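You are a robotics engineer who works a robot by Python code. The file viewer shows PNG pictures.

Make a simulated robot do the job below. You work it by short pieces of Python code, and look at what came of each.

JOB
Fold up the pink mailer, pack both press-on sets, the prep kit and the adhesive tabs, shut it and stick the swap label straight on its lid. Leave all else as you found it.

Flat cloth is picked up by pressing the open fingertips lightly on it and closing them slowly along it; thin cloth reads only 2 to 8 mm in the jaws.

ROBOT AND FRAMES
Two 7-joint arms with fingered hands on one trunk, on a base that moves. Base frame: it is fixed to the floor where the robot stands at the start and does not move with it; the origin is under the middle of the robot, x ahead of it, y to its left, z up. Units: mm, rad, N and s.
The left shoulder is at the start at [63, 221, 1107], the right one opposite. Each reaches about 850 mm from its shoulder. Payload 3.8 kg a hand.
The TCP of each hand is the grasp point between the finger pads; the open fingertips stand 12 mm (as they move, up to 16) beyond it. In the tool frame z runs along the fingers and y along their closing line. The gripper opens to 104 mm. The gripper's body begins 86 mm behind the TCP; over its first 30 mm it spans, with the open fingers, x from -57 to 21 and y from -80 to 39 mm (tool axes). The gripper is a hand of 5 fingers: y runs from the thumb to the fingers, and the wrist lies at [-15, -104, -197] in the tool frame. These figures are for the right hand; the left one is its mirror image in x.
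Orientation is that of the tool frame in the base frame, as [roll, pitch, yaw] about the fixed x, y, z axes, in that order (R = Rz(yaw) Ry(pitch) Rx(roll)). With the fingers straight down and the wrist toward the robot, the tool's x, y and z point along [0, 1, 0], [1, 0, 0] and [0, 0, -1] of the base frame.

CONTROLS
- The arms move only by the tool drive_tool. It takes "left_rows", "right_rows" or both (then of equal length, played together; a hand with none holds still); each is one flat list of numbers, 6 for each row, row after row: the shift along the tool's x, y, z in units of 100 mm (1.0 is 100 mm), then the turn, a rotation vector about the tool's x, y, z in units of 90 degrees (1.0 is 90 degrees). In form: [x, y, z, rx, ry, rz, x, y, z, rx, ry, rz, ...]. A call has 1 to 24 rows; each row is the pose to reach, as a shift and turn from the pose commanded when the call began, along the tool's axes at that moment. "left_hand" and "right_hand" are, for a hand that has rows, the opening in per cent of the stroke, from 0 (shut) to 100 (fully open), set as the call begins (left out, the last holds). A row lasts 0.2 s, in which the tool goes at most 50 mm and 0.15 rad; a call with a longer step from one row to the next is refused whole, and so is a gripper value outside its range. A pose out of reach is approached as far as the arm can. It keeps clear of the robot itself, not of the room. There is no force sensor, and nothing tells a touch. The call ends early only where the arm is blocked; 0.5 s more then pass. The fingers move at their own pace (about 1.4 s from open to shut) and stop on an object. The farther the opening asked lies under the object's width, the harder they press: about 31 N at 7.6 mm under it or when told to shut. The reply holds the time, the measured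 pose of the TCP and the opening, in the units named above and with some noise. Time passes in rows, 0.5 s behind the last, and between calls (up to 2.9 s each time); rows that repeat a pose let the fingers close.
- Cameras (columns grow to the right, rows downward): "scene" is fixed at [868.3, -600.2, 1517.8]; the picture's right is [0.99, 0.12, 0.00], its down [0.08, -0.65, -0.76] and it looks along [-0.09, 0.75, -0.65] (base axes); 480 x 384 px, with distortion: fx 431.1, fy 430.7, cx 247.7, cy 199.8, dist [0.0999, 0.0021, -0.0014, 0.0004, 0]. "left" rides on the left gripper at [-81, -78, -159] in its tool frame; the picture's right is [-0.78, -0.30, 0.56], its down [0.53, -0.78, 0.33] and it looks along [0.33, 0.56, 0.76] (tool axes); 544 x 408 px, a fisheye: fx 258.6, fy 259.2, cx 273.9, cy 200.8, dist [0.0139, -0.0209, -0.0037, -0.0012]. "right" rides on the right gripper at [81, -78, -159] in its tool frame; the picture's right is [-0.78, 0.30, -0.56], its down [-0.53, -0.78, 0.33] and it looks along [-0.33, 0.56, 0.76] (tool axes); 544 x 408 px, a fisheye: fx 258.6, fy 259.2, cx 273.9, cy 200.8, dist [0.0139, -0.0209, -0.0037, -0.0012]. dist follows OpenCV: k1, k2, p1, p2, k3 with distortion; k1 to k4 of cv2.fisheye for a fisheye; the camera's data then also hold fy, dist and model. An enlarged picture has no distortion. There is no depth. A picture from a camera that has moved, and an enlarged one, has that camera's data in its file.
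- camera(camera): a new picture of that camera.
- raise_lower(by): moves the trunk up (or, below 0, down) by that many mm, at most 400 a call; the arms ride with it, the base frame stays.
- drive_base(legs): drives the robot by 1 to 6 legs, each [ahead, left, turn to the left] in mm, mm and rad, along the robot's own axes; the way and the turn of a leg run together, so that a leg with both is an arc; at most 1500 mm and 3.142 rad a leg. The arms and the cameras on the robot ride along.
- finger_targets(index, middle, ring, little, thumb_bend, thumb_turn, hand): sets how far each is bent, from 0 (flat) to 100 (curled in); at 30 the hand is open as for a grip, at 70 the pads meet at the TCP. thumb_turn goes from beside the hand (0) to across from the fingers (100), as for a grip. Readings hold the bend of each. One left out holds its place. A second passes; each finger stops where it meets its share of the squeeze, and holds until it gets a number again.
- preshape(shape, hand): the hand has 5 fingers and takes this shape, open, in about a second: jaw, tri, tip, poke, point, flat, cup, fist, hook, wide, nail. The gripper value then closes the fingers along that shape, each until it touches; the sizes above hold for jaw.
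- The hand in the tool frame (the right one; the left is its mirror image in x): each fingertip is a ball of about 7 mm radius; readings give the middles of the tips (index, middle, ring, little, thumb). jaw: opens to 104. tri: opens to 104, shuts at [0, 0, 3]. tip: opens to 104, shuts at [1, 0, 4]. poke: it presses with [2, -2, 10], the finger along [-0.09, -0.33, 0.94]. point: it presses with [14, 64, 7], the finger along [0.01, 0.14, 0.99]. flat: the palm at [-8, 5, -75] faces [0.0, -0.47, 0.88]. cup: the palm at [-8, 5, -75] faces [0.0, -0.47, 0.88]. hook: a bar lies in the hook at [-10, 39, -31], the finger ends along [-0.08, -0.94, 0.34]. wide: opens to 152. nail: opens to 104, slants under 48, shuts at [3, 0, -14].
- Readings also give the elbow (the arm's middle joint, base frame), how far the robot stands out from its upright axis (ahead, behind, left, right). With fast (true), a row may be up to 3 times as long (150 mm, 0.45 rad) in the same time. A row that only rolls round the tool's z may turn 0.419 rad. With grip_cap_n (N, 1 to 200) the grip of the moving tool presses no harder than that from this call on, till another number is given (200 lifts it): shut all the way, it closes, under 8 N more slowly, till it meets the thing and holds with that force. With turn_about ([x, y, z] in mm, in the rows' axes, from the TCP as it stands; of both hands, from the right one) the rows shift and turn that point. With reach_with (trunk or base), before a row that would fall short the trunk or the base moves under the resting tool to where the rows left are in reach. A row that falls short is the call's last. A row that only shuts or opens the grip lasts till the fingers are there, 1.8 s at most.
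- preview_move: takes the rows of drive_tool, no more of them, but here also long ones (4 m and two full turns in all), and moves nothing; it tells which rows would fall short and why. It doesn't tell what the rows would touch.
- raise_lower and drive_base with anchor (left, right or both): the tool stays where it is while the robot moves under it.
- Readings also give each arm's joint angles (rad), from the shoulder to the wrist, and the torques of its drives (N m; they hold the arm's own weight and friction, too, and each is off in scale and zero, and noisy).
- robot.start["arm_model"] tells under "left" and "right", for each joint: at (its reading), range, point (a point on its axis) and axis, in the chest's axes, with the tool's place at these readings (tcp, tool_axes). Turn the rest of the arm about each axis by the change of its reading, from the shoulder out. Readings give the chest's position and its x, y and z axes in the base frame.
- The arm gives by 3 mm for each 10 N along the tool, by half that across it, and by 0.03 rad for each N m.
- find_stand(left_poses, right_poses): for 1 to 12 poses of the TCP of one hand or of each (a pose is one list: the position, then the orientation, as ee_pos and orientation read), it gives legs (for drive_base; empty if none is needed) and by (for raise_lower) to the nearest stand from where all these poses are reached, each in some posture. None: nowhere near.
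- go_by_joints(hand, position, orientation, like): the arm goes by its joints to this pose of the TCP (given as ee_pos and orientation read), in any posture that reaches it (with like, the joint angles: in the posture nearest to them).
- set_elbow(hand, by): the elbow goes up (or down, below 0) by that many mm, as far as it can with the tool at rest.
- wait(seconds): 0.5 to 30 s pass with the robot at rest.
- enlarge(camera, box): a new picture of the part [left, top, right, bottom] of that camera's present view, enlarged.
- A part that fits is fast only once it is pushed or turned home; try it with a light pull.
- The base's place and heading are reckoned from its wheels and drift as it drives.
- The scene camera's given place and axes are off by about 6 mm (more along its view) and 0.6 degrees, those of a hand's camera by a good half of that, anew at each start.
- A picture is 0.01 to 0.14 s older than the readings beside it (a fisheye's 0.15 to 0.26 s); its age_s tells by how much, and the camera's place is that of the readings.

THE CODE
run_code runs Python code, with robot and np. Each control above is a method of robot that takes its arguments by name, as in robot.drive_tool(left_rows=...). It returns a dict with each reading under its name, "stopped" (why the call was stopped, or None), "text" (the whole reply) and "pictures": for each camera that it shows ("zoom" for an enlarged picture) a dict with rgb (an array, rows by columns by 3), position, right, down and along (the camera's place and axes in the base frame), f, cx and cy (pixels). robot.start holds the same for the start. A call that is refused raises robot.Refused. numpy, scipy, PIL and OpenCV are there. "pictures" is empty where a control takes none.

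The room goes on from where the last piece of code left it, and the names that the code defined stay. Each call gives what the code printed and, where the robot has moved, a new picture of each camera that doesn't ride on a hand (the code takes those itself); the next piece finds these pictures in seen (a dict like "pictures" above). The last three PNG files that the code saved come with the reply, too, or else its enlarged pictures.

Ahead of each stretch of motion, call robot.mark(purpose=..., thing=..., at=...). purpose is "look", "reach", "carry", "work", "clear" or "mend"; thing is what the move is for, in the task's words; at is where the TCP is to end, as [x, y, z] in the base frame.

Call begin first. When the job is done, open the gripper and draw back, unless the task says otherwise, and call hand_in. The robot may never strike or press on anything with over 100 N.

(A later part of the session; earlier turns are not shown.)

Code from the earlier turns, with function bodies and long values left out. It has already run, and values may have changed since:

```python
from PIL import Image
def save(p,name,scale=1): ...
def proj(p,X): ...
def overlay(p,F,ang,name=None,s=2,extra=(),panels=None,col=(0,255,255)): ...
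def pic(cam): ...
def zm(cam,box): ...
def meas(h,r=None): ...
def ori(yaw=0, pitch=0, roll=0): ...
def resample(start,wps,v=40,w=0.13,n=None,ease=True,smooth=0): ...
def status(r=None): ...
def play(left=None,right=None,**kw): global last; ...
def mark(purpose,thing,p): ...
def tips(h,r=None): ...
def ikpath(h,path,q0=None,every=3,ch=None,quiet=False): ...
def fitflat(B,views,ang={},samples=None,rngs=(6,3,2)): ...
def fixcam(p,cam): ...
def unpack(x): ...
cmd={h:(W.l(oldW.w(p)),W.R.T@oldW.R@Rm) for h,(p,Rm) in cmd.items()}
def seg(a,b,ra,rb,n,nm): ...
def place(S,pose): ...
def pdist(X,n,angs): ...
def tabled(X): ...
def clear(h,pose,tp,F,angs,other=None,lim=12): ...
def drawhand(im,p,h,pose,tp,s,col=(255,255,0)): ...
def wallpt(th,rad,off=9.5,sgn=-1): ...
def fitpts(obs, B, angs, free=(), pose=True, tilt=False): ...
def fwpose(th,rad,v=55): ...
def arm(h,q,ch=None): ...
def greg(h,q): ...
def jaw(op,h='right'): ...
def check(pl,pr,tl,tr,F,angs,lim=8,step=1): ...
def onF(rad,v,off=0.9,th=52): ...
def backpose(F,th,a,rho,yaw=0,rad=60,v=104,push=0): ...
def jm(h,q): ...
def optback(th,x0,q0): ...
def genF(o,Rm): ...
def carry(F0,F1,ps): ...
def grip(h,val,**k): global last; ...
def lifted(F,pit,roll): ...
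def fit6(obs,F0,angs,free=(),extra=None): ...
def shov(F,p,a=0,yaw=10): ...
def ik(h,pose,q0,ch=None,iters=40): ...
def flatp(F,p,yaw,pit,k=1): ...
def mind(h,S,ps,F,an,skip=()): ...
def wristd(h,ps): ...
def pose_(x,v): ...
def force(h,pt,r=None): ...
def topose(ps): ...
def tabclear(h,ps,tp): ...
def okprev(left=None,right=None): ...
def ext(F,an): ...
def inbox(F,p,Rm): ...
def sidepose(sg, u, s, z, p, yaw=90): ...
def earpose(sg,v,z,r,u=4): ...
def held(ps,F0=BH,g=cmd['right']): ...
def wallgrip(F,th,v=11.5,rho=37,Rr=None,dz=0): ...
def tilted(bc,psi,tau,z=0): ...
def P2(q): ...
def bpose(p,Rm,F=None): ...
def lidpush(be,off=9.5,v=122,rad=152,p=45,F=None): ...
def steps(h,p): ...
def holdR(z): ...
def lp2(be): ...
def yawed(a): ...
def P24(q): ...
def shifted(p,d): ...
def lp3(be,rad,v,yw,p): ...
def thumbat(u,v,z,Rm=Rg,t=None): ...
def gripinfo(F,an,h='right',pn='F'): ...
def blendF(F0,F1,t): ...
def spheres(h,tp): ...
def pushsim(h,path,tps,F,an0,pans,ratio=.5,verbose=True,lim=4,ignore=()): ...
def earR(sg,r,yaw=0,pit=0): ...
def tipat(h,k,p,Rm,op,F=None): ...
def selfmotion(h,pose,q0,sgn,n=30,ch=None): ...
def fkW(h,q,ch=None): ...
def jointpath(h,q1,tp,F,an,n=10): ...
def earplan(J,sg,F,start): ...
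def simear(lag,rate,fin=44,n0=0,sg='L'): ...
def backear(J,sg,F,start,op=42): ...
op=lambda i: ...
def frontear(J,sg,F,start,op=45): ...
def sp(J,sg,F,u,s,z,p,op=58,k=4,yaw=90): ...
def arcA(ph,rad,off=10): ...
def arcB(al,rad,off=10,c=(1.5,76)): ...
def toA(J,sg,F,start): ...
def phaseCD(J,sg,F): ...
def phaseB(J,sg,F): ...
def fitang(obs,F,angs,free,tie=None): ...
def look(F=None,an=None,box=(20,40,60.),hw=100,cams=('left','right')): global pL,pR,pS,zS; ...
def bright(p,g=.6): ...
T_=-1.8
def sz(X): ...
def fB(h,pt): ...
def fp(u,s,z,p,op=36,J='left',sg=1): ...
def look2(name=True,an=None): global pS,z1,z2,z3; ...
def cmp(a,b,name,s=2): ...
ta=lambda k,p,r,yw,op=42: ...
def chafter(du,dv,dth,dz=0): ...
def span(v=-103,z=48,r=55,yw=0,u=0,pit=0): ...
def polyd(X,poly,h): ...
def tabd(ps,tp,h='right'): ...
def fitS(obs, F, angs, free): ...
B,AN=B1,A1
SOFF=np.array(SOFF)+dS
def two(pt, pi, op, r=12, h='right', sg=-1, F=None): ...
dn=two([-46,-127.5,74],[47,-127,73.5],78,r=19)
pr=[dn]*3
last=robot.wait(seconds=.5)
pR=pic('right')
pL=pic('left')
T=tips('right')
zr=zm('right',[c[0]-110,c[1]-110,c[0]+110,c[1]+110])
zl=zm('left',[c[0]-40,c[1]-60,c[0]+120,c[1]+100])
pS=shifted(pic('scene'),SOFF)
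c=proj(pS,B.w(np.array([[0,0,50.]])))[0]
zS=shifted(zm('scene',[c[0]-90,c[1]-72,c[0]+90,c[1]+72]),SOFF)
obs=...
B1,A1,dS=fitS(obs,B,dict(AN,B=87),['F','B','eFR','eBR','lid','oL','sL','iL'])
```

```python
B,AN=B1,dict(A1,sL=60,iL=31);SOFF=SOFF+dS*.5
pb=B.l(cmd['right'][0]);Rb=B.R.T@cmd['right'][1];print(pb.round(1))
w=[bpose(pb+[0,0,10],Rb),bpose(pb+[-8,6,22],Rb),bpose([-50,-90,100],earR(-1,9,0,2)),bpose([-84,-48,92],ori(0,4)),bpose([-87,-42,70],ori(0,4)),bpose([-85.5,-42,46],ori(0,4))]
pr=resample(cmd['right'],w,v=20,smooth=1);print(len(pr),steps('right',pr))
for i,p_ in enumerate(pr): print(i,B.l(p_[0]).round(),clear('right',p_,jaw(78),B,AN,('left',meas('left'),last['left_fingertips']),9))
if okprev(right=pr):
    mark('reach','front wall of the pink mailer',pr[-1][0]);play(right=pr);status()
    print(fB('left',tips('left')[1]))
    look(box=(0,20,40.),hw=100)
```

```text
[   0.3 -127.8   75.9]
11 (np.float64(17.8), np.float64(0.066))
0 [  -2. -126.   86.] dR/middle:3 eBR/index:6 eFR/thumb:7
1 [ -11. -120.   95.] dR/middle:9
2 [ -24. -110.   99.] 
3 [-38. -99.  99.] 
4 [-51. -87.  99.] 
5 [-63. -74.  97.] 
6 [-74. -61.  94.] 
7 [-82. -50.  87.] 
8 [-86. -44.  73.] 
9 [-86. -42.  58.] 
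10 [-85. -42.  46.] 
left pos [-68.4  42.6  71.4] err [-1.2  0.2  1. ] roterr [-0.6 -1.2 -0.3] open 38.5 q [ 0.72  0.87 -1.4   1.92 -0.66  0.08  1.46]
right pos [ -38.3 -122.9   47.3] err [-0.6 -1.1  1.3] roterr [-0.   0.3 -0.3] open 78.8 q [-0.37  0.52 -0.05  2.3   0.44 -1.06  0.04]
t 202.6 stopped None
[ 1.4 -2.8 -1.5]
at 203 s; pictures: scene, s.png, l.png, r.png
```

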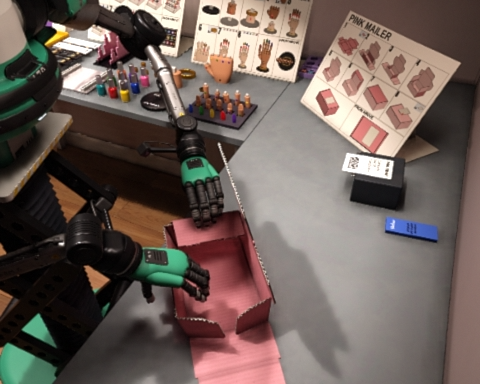

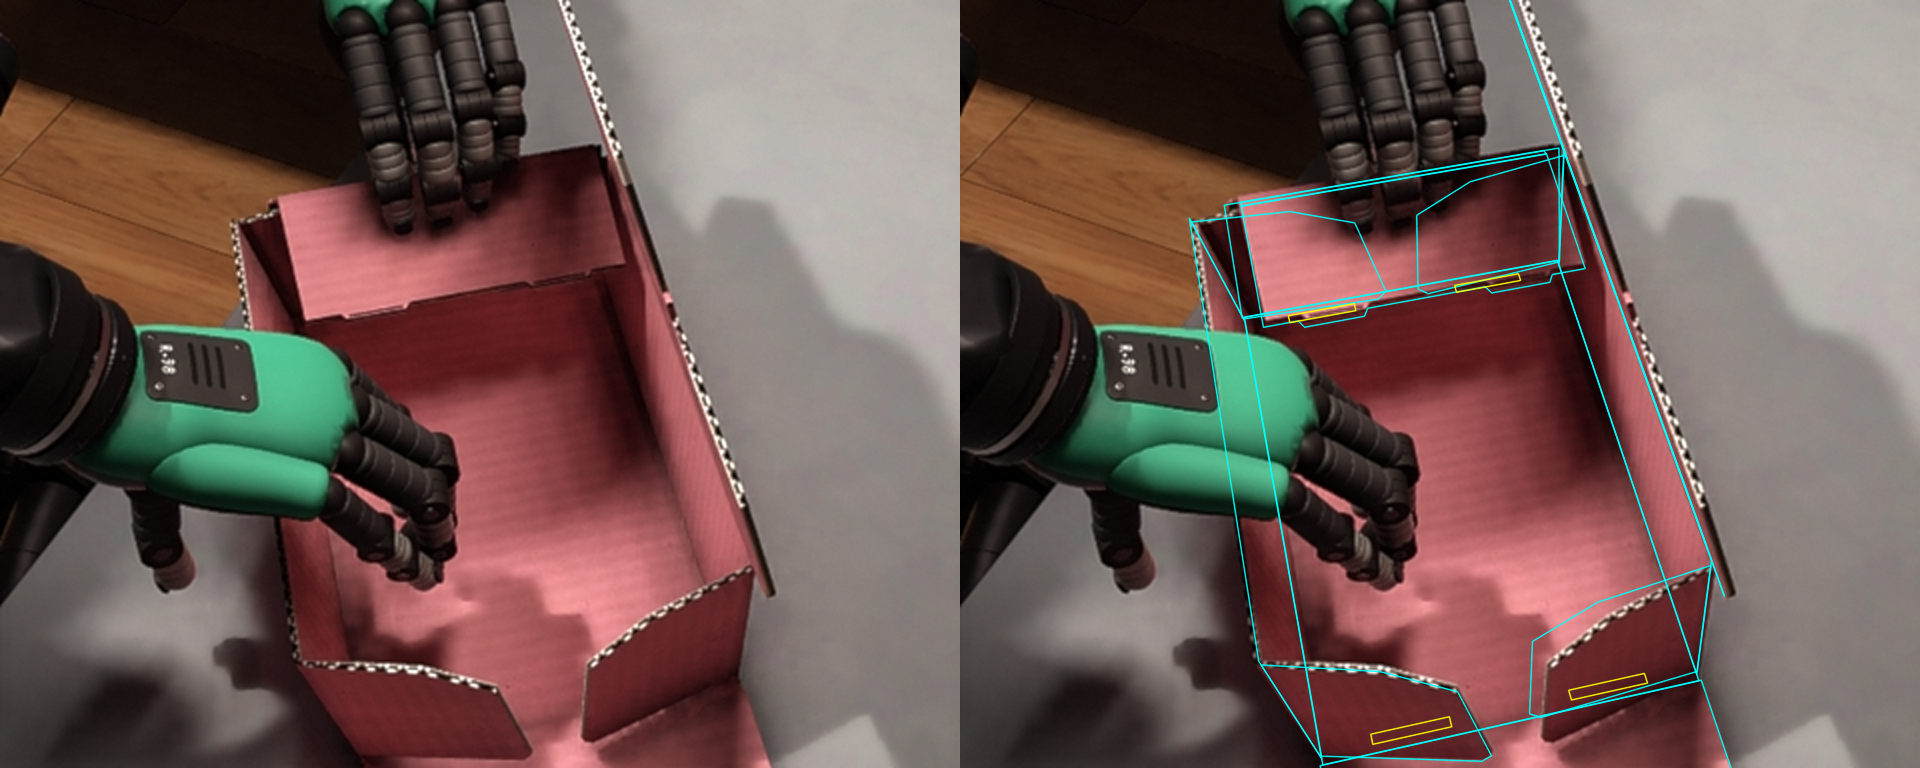

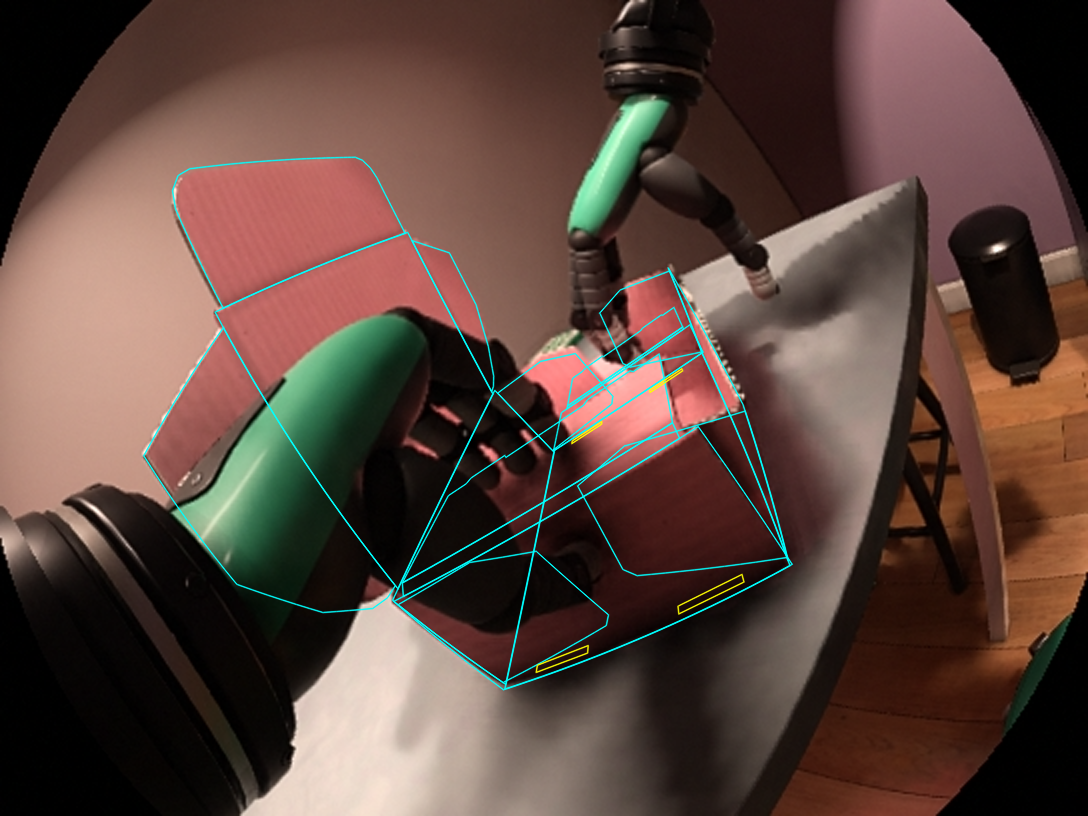

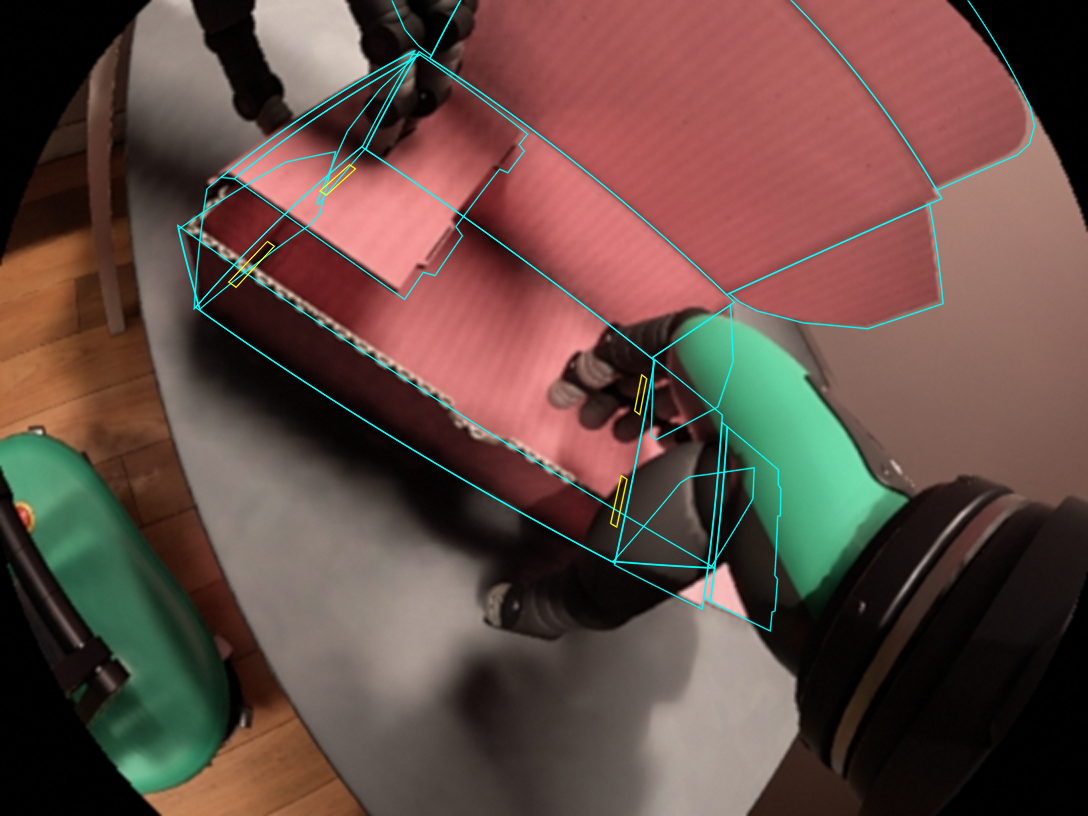

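```python
mark('work','front wall of the pink mailer',B.w(np.array([-78.,-42,38])))
grip('right',0)
print(B.l(tips('right')).round(1))
w=[bpose([-81,-42,46],ori(0,1)),bpose([-77.5,-42,45],ori(0,-1)),bpose([-77.5,-42,38],ori(0,-1))]
pr=resample(cmd['right'],w,n=4,ease=False)+[w[-1]]
cl=cmd['left'];print(sz(np.array(last['left_fingertips'])@cl[1].T+cl[0]))
pl=[cl]*2+resample(cl,[(cl[0]+B.R@np.array([0,1,-8.]),cl[1])],n=3)
if okprev(left=pl,right=pr):
    play(left=pl,right=pr);status();print(sz(tips('left')));print(fB('left',tips('left')[1]),fB('right',meas('right')[0]))
    look(an=dict(AN,F=87,sL=75,iL=32,eFL=92,eBL=92),box=(0,40,40.),hw=80)
```

```text
right opening 0.2 [[7.4, 4.5, 4.8], [-11.6, 5.5, 2.1], [-27.1, 3.6, 0.5], [-43.9, 2.5, -12.1], [0.8, -7.9, 2.8]] 205.9
[[-81.3 -35.2  42.9]
 [-80.5 -54.2  45.6]
 [-82.6 -69.7  47.1]
 [-84.6 -86.5  59.5]
 [-93.8 -41.8  44.1]]
[[-19.5  31.9  81. ]
 [ -2.6  32.5  81.6]
 [ 13.8  26.   82.5]
 [ 29.2  19.2  92.6]
 [-12.8  -8.6  53.3]]
left pos [-69.3  43.1  64.4] err [-1.6 -0.1  2. ] roterr [-0.4 -1.3 -0.2] open 32.9 q [ 0.69  0.86 -1.37  1.9  -0.66  0.1   1.44]
right pos [ -31.3 -117.3   47.7] err [-0.2 -0.2  9.7] roterr [ 0.4 -0.5  0.2] open 0.2 q [-0.25  0.53 -0.1   2.25  0.44 -1.18  0.06]
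t 207.4 stopped None
[[-20.4  30.1  75.9]
 [ -4.2  30.5  76.2]
 [ 13.1  24.   77.2]
 [ 27.5  17.1  87.4]
 [-13.8 -10.2  47. ]]
[-0.9 -1.4 -2.7] [  8.2   0.4 -18.4]
at 207 s; pictures: scene, s.png, l.png, r.png
```

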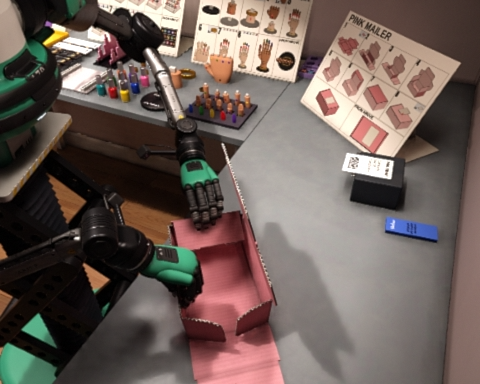

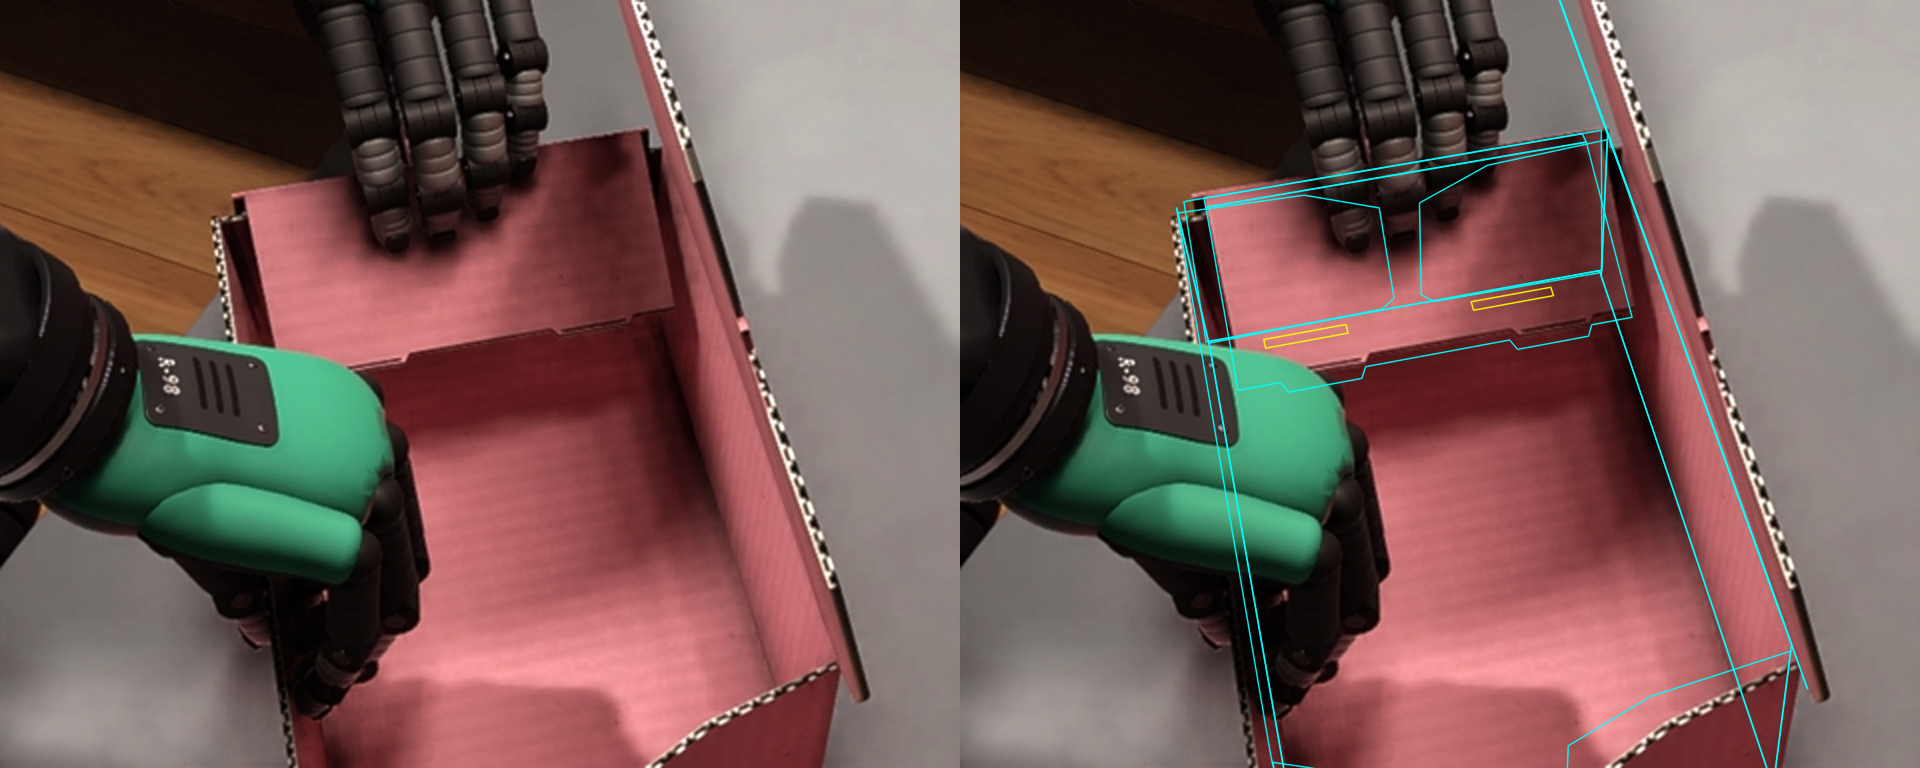

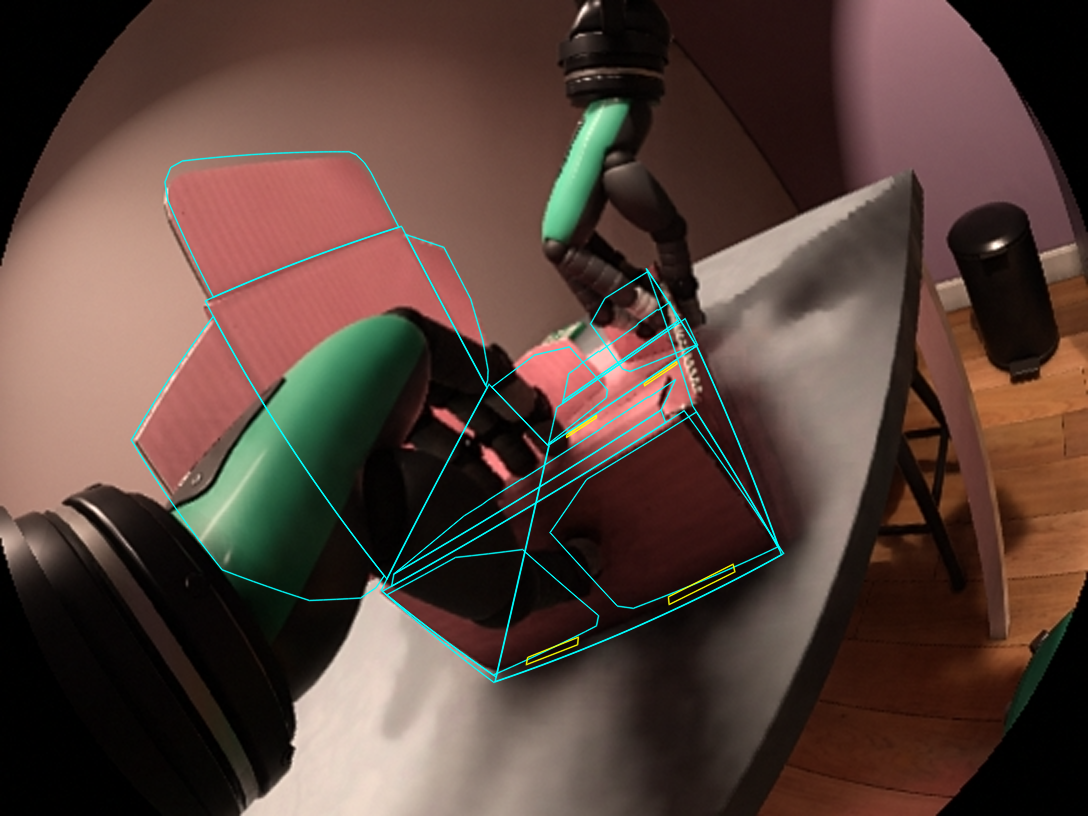

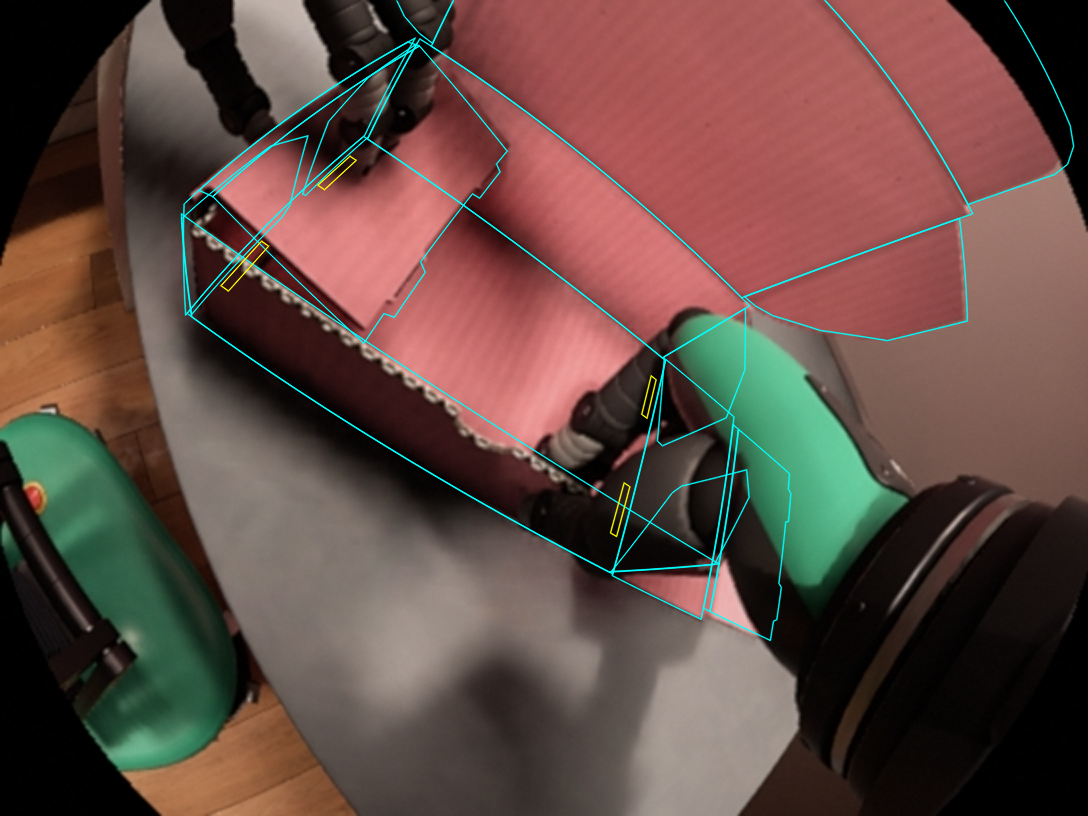

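```python
print(sz(np.array(last['left_fingertips'])@cmd['left'][1].T+cmd['left'][0]),last['left_fingertips'])
w=[sp('left',1,B,-12,-9.8,z_,p_,35) for z_,p_ in ((43,28),(39,20),(35,12))]
pl=resample(cmd['left'],w,n=6,ease=False);print(steps('left',pl))
tl=jaw(35,'left')
for ps in pl: print(sz(tl@ps[1].T+ps[0])[[1,4]].ravel(),clear('left',ps,tl,B,dict(AN,sL=90,iL=90,B=86,F=85,eFL=90,eBL=90),('right',meas('right'),last['right_fingertips']),12))
ikpath('left',pl)
if okprev(left=pl):
    mark('work','left inner flap of the pink mailer',pl[-1][0]);play(left=pl);status();print(sz(tips('left')));print(fB('left',tips('left')[1]),fB('right',meas('right')[0]))
    AN.update(F=85,B=86,oL=90,sL=95,iL=48,eFL=90,eBL=90,eBR=73,eFR=68);look(box=(0,70,40.),hw=60)
```

```text
[[-18.8  31.2  73.6]
 [ -2.6  31.5  73.6]
 [ 14.6  25.   74.5]
 [ 29.2  18.2  84.6]
 [-12.8  -9.6  45.3]] [[-5.5, 24.5, 4.0], [10.7, 25.1, 4.4], [28.1, 20.7, 0.1], [42.8, 21.4, -11.9], [1.5, -25.0, 3.0]]
(np.float64(3.7), np.float64(0.07))
[ -2.1  33.4  69.9 -13.   -9.9  43.8] oL/thumb:1 eFL/thumb:3 iL/thumb:9
[ -1.6  35.4  66.1 -12.   -9.8  43. ] oL/thumb:1 eFL/thumb:3 iL/thumb:9
[ -1.6  36.8  60.9 -12.   -9.9  41. ] oL/thumb:1 eFL/thumb:3 iL/thumb:9
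[ -1.6  38.2  55.6 -12.   -9.8  39. ] oL/thumb:1 eFL/thumb:3 iL/thumb:9
[ -1.6  39.2  50.1 -12.   -9.9  37. ] oL/thumb:1 eFL/thumb:3 iL/thumb:9
[ -1.6  40.   44.7 -12.   -9.8  35. ] oL/thumb:1 eFL/thumb:3 iL/thumb:9
0 [ 0.96  0.85 -1.65  1.91 -0.63  0.01  1.56] err 0.0 0.0 elbow [-368.  433.  306.] wrist [-169.  207.  172.]
3 [ 1.48  0.67 -2.16  1.92 -0.36 -0.15  1.64] err 0.0 0.0 elbow [-288.  415.  389.] wrist [-148.  184.  200.]
5 [ 1.67  0.5  -2.33  1.9  -0.08 -0.19  1.58] err 0.0 0.0 elbow [-251.  383.  432.] wrist [-134.  165.  215.]
left pos [-62.8  39.   45.5] err [ 0.2 -0.4  1.9] roterr [-0.4 -1.2 -0.2] open 36.7 q [ 1.68  0.5  -2.34  1.91 -0.2  -0.2   1.69]
right pos [ -31.3 -117.4   47.5] err [-0.1 -0.3  9.5] roterr [ 0.3 -0.5  0.1] open 0.2 q [-0.25  0.53 -0.1   2.25  0.44 -1.18  0.06]
t 209.1 stopped None
[[-19.1  41.4  47.3]
 [ -1.6  41.   47.5]
 [ 14.1  41.2  52.2]
 [ 30.4  38.3  63.6]
 [-12.1  -9.6  36.5]]
[ 0.8 -1.2 -3. ] [  8.2   0.5 -18.9]
at 209 s; pictures: scene, s.png, l.png, r.png
```

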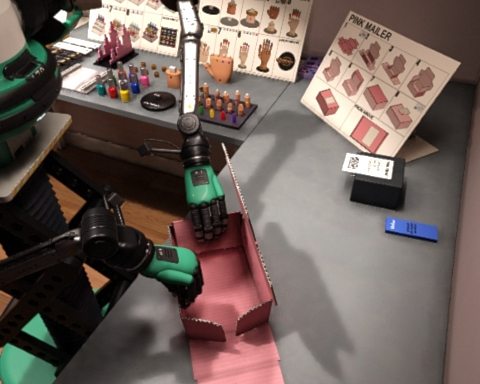

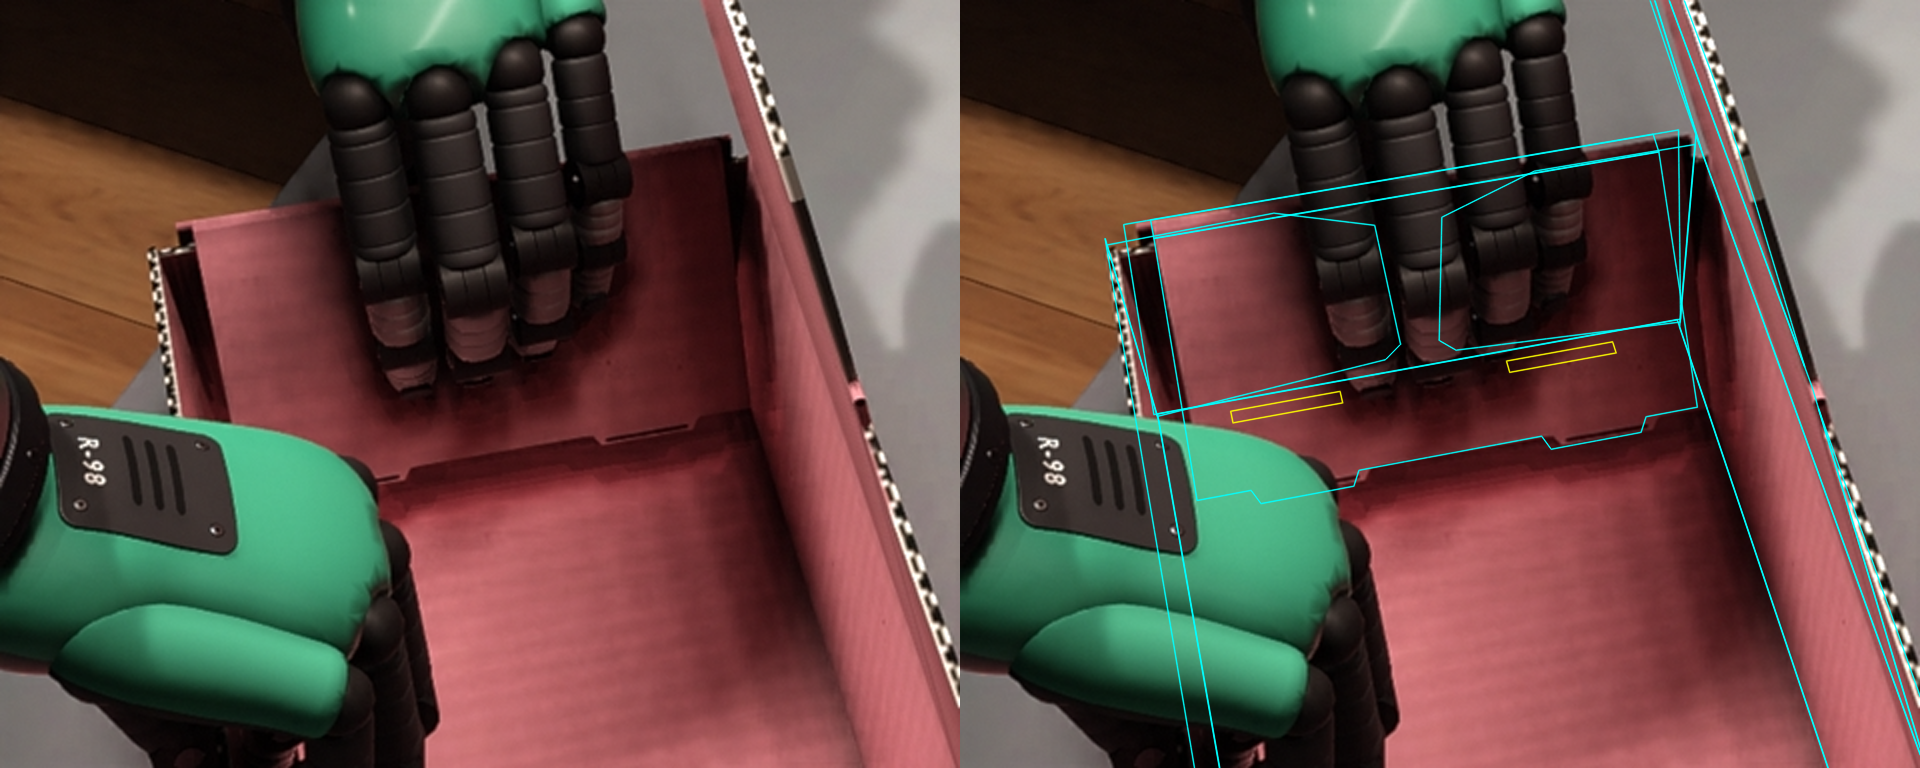

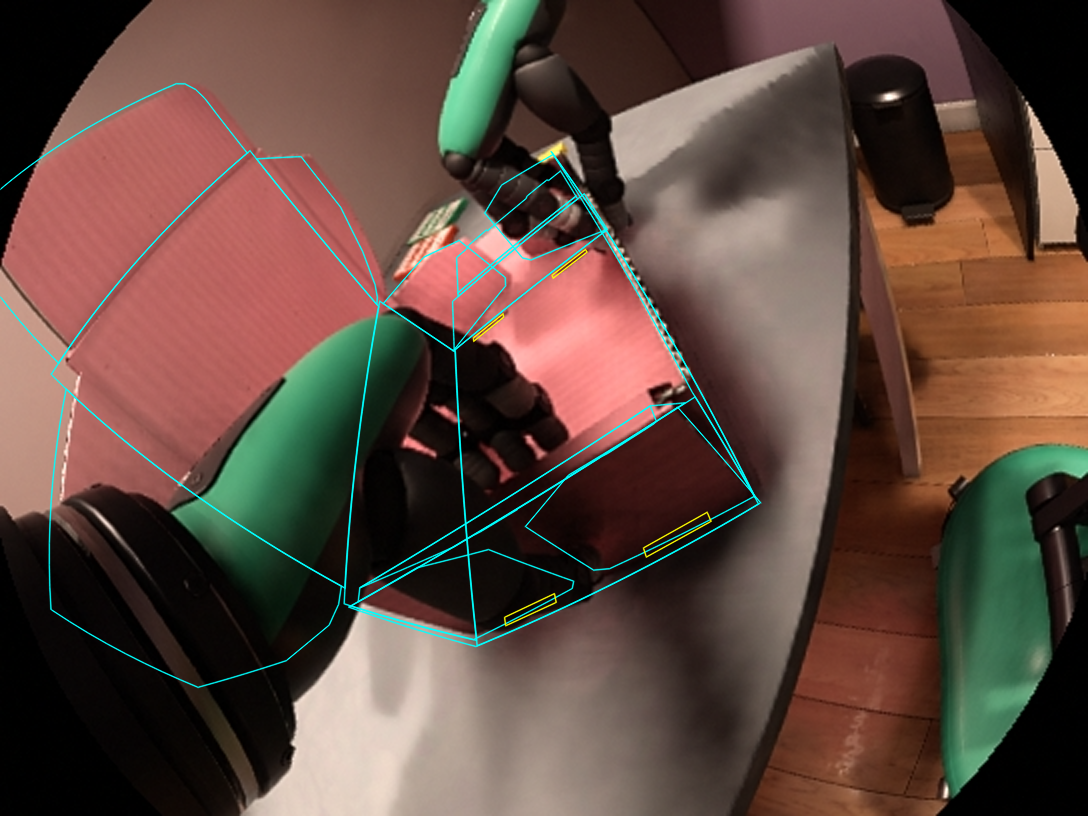

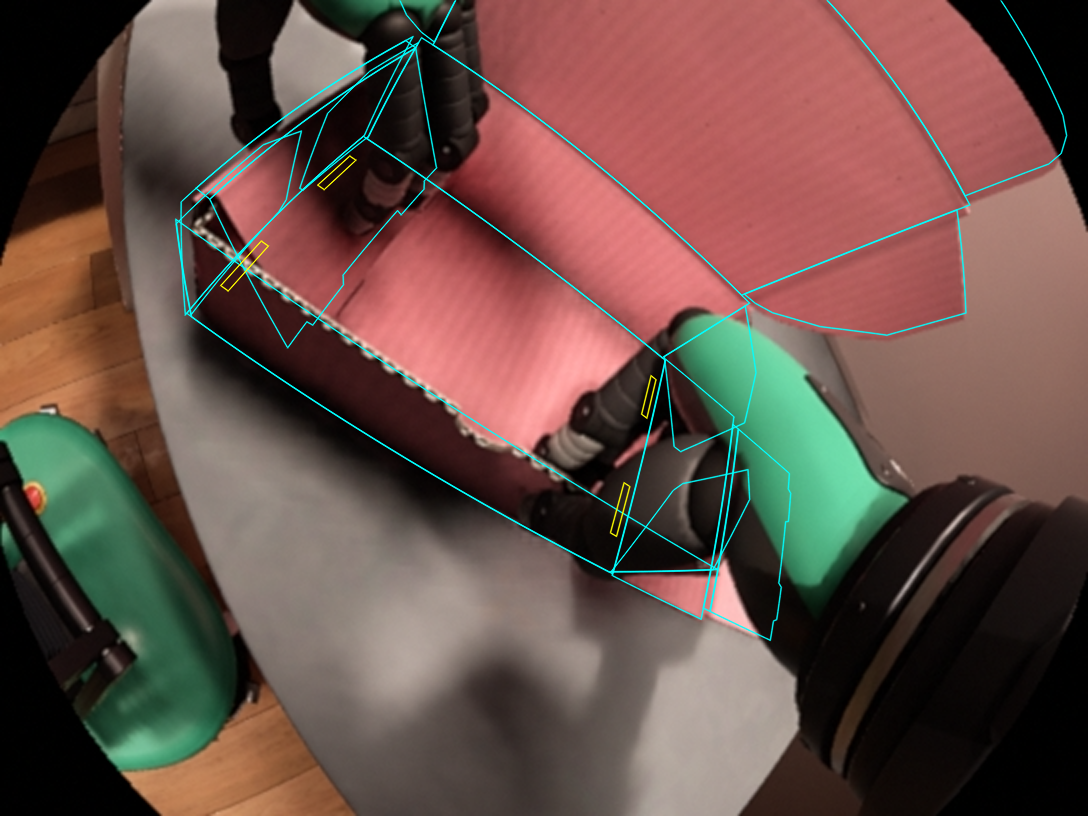

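```python
w=[sp('left',1,B,-10,-10.2,31,8,20)]
pl=resample(cmd['left'],w,n=2,ease=False)+w*2;print(steps('left',pl))
if okprev(left=pl):
    mark('work','left inner flap of the pink mailer',pl[-1][0]);play(left=pl,left_hand=13,grip_cap_n=14);status();print(sz(tips('left')),last['left_fingertips']);print(fB('left',tips('left')[1]),fB('right',meas('right')[0]))
    pS=shifted(pic('scene'),SOFF);c=proj(pS,B.w(np.array([[0,100,35.]])))[0];zS=shifted(zm('scene',[c[0]-45,c[1]-36,c[0]+45,c[1]+36]),SOFF);save(bright(zS,.5),'s.png',2)
    pR=pic('right');zr=zm('right',[80,0,280,200]);save(bright(zr,.5),'r.png',2)
```

```text
(np.float64(5.2), np.float64(0.035))
left pos [-65.9  47.6  38. ] err [-0.3  1.   1.3] roterr [-0.2 -1.1 -0.4] open 25.6 q [ 1.75  0.43 -2.41  1.9  -0.13 -0.2   1.7 ]
right pos [ -30.1 -116.1   46.4] err [1.1 1.  8.4] roterr [ 0.3 -0.5  0.1] open 0.2 q [-0.25  0.53 -0.1   2.25  0.44 -1.18  0.06]
t 210.4 stopped None
[[-15.4  23.1  37.3]
 [  0.7  24.9  38.8]
 [ 17.1  27.2  42. ]
 [ 32.1  24.7  53.6]
 [ -8.9  -3.2  36.2]] [[-5.5, 16.5, 3.2], [10.7, 18.4, 2.2], [27.1, 21.0, -0.4], [42.3, 20.2, -12.0], [0.9, -9.7, 0.3]]
[-1.5 -4.6  1.8] [  6.7   0.7 -17.4]
at 211 s; pictures: scene, s.png, r.png
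```

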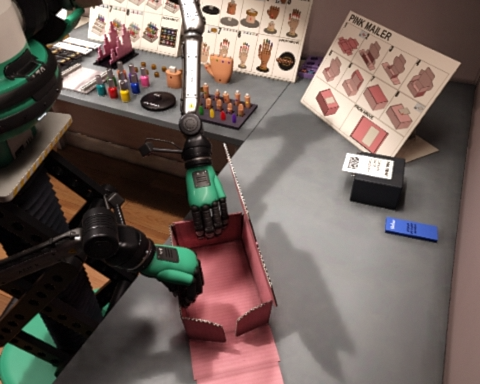

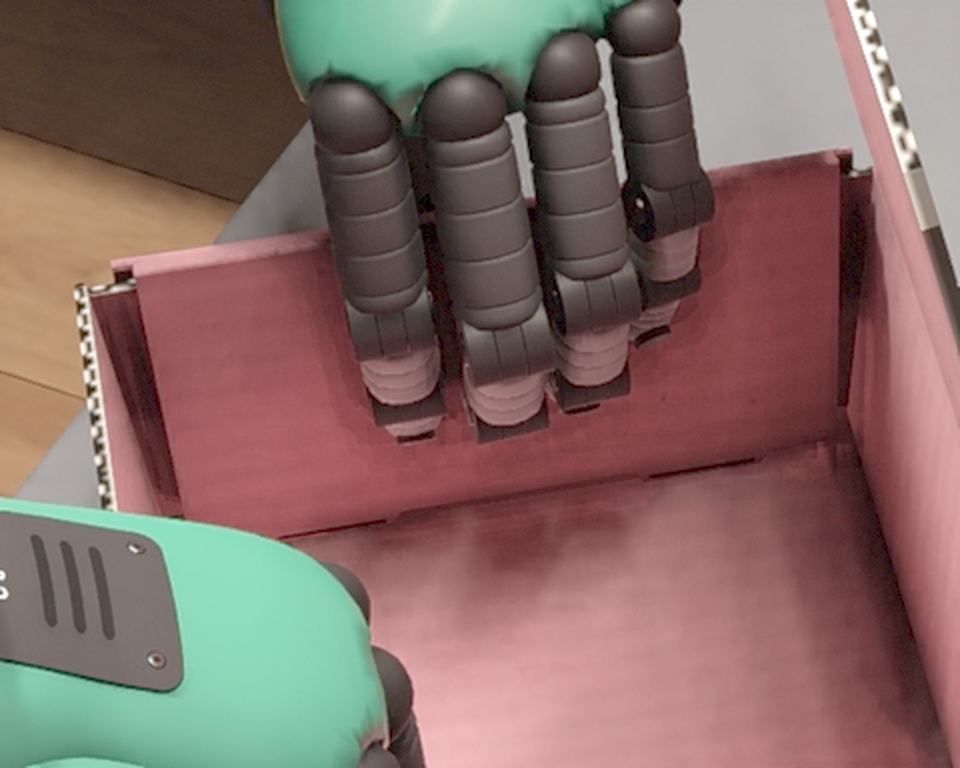

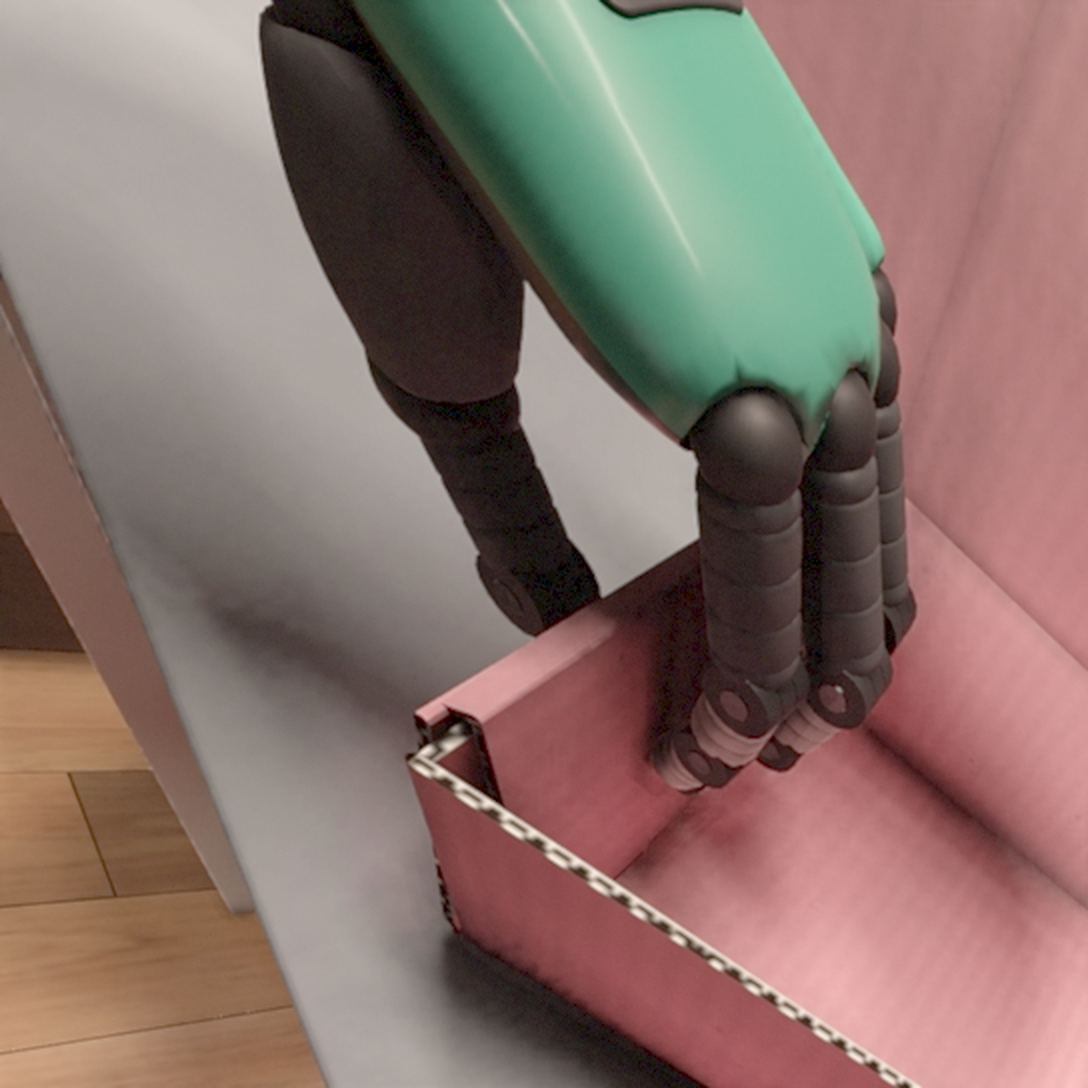

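```python
w=[sp('left',1,B,-9,-9.8,30,4,10)]
pl=resample(cmd['left'],w,n=2,ease=False)+w*3;print(steps('left',pl))
def look3():
    global pS,zS,pR,zr
    pS=shifted(pic('scene'),SOFF);c=proj(pS,B.w(np.array([[0,100,35.]])))[0];zS=shifted(zm('scene',[c[0]-45,c[1]-36,c[0]+45,c[1]+36]),SOFF);save(bright(zS,.5),'s.png',2)
    pR=pic('right');zr=zm('right',[80,0,280,200]);save(bright(zr,.5),'r.png',2)
if okprev(left=pl):
    mark('work','left inner flap of the pink mailer',pl[-1][0]);play(left=pl,left_hand=0,grip_cap_n=14);status();print(sz(tips('left')),last['left_fingertips']);print(fB('left',tips('left')[1]),fB('right',meas('right')[0]))
    look3()
```

```text
(np.float64(2.6), np.float64(0.035))
left pos [-67.5  50.1  37.8] err [-0.3 -0.6  3.8] roterr [-0.6 -1.4 -0.5] open 13.2 q [ 1.82  0.35 -2.47  1.89 -0.05 -0.19  1.72]
right pos [ -30.  -116.2   46.5] err [1.2 0.9 8.5] roterr [ 0.4 -0.7  0.3] open 0.2 q [-0.25  0.53 -0.1   2.25  0.44 -1.18  0.06]
t 212.2 stopped None
[[-16.   16.3  35.9]
 [  1.4  17.7  36.5]
 [ 17.8  20.6  41. ]
 [ 33.2  17.3  52. ]
 [-10.7  -1.8  36.3]] [[-6.2, 12.8, 3.0], [11.2, 14.0, 2.8], [27.7, 17.2, -1.2], [43.2, 14.8, -12.3], [-1.1, -5.3, 1.0]]
[ 0.4 -2.  -2.9] [  5.8   0.2 -18.5]
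at 212 s; pictures: scene, s.png, r.png
```

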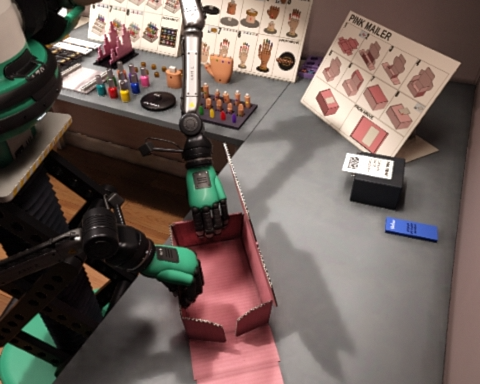

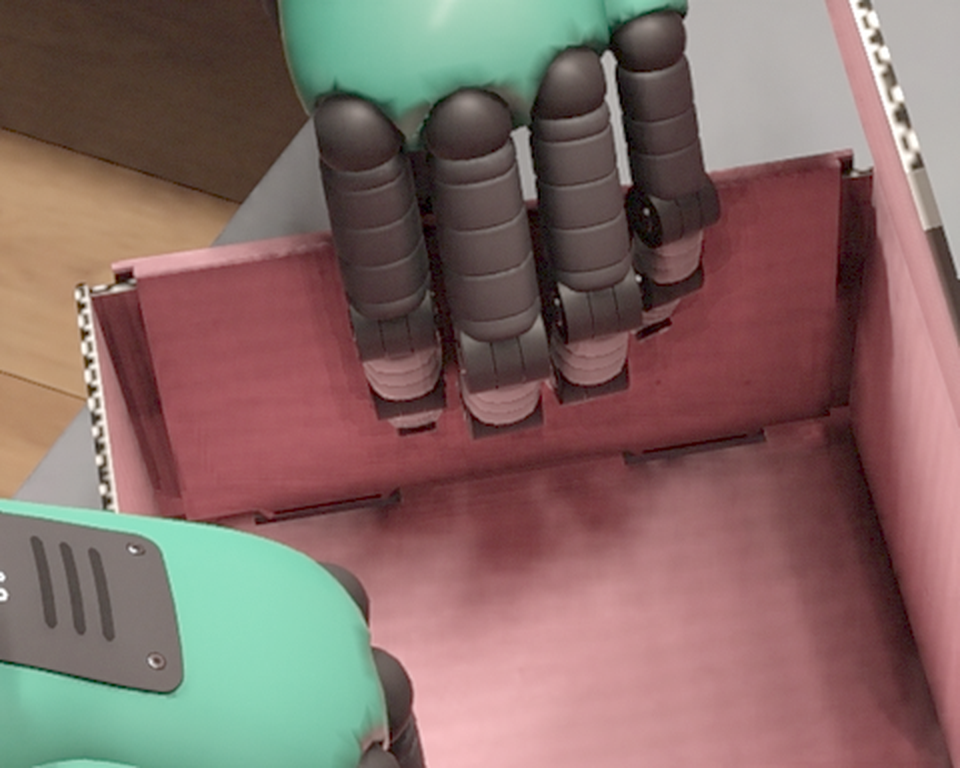

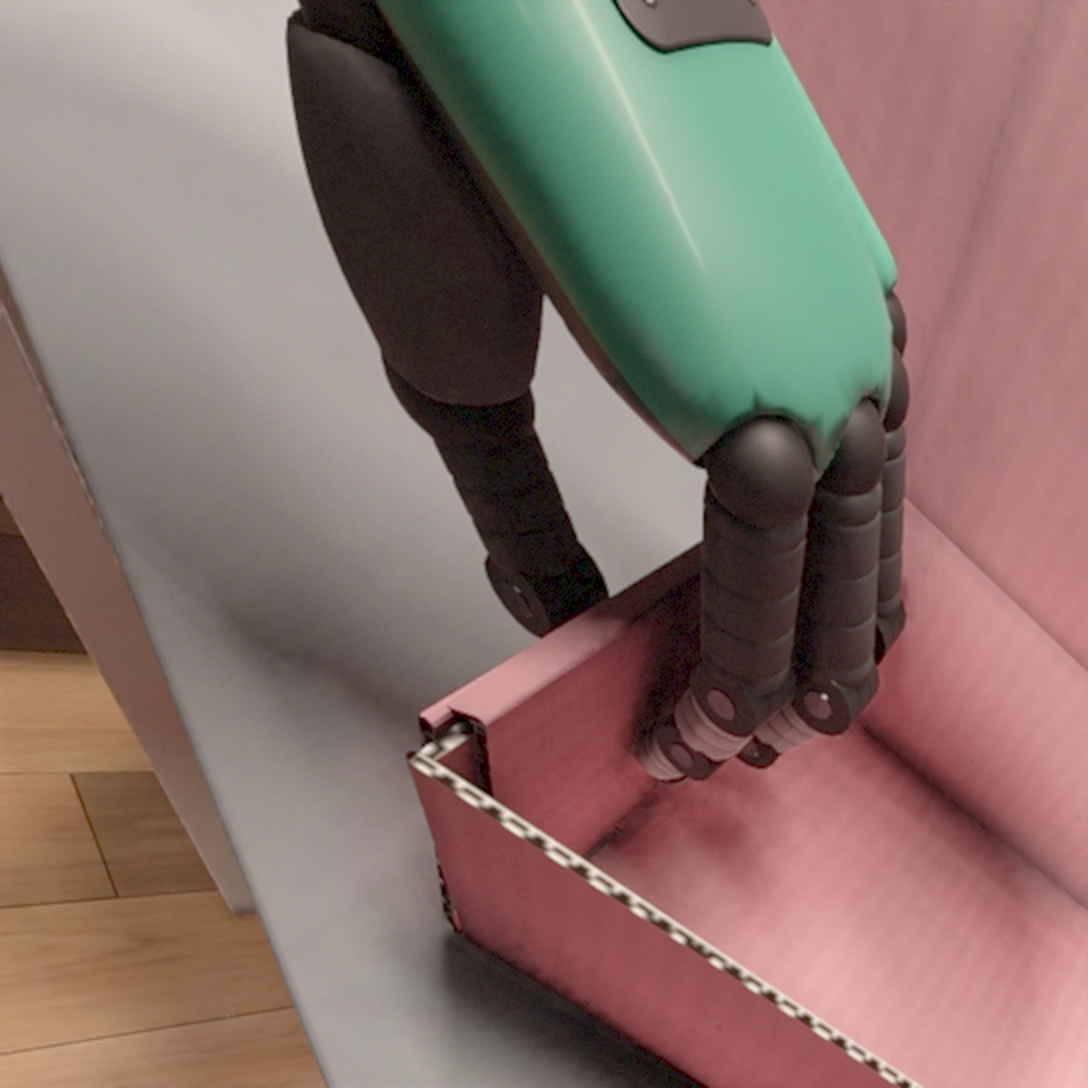

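```python
c=proj(pS,B.w(np.array([[15,112,3.]])))[0];z_=shifted(zm('scene',[c[0]-32,c[1]-26,c[0]+32,c[1]+26]),SOFF)
im=bright(z_,.45)['rgb'].astype(float);im=np.clip((im-90)*1.9,0,255).astype(np.uint8);Image.fromarray(im).resize((1440,1152),Image.LANCZOS).save('s.png')
c=proj(pR,B.w(np.array([[-10,112,3.]])))[0];z_=zm('right',[c[0]-40,c[1]-40,c[0]+40,c[1]+40]);save(bright(z_,.45),'r.png',2)
pL=pic('left');save(bright(pL,.6),'l.png',2)
```

```text
at 212 s; pictures: s.png, r.png, l.png
```

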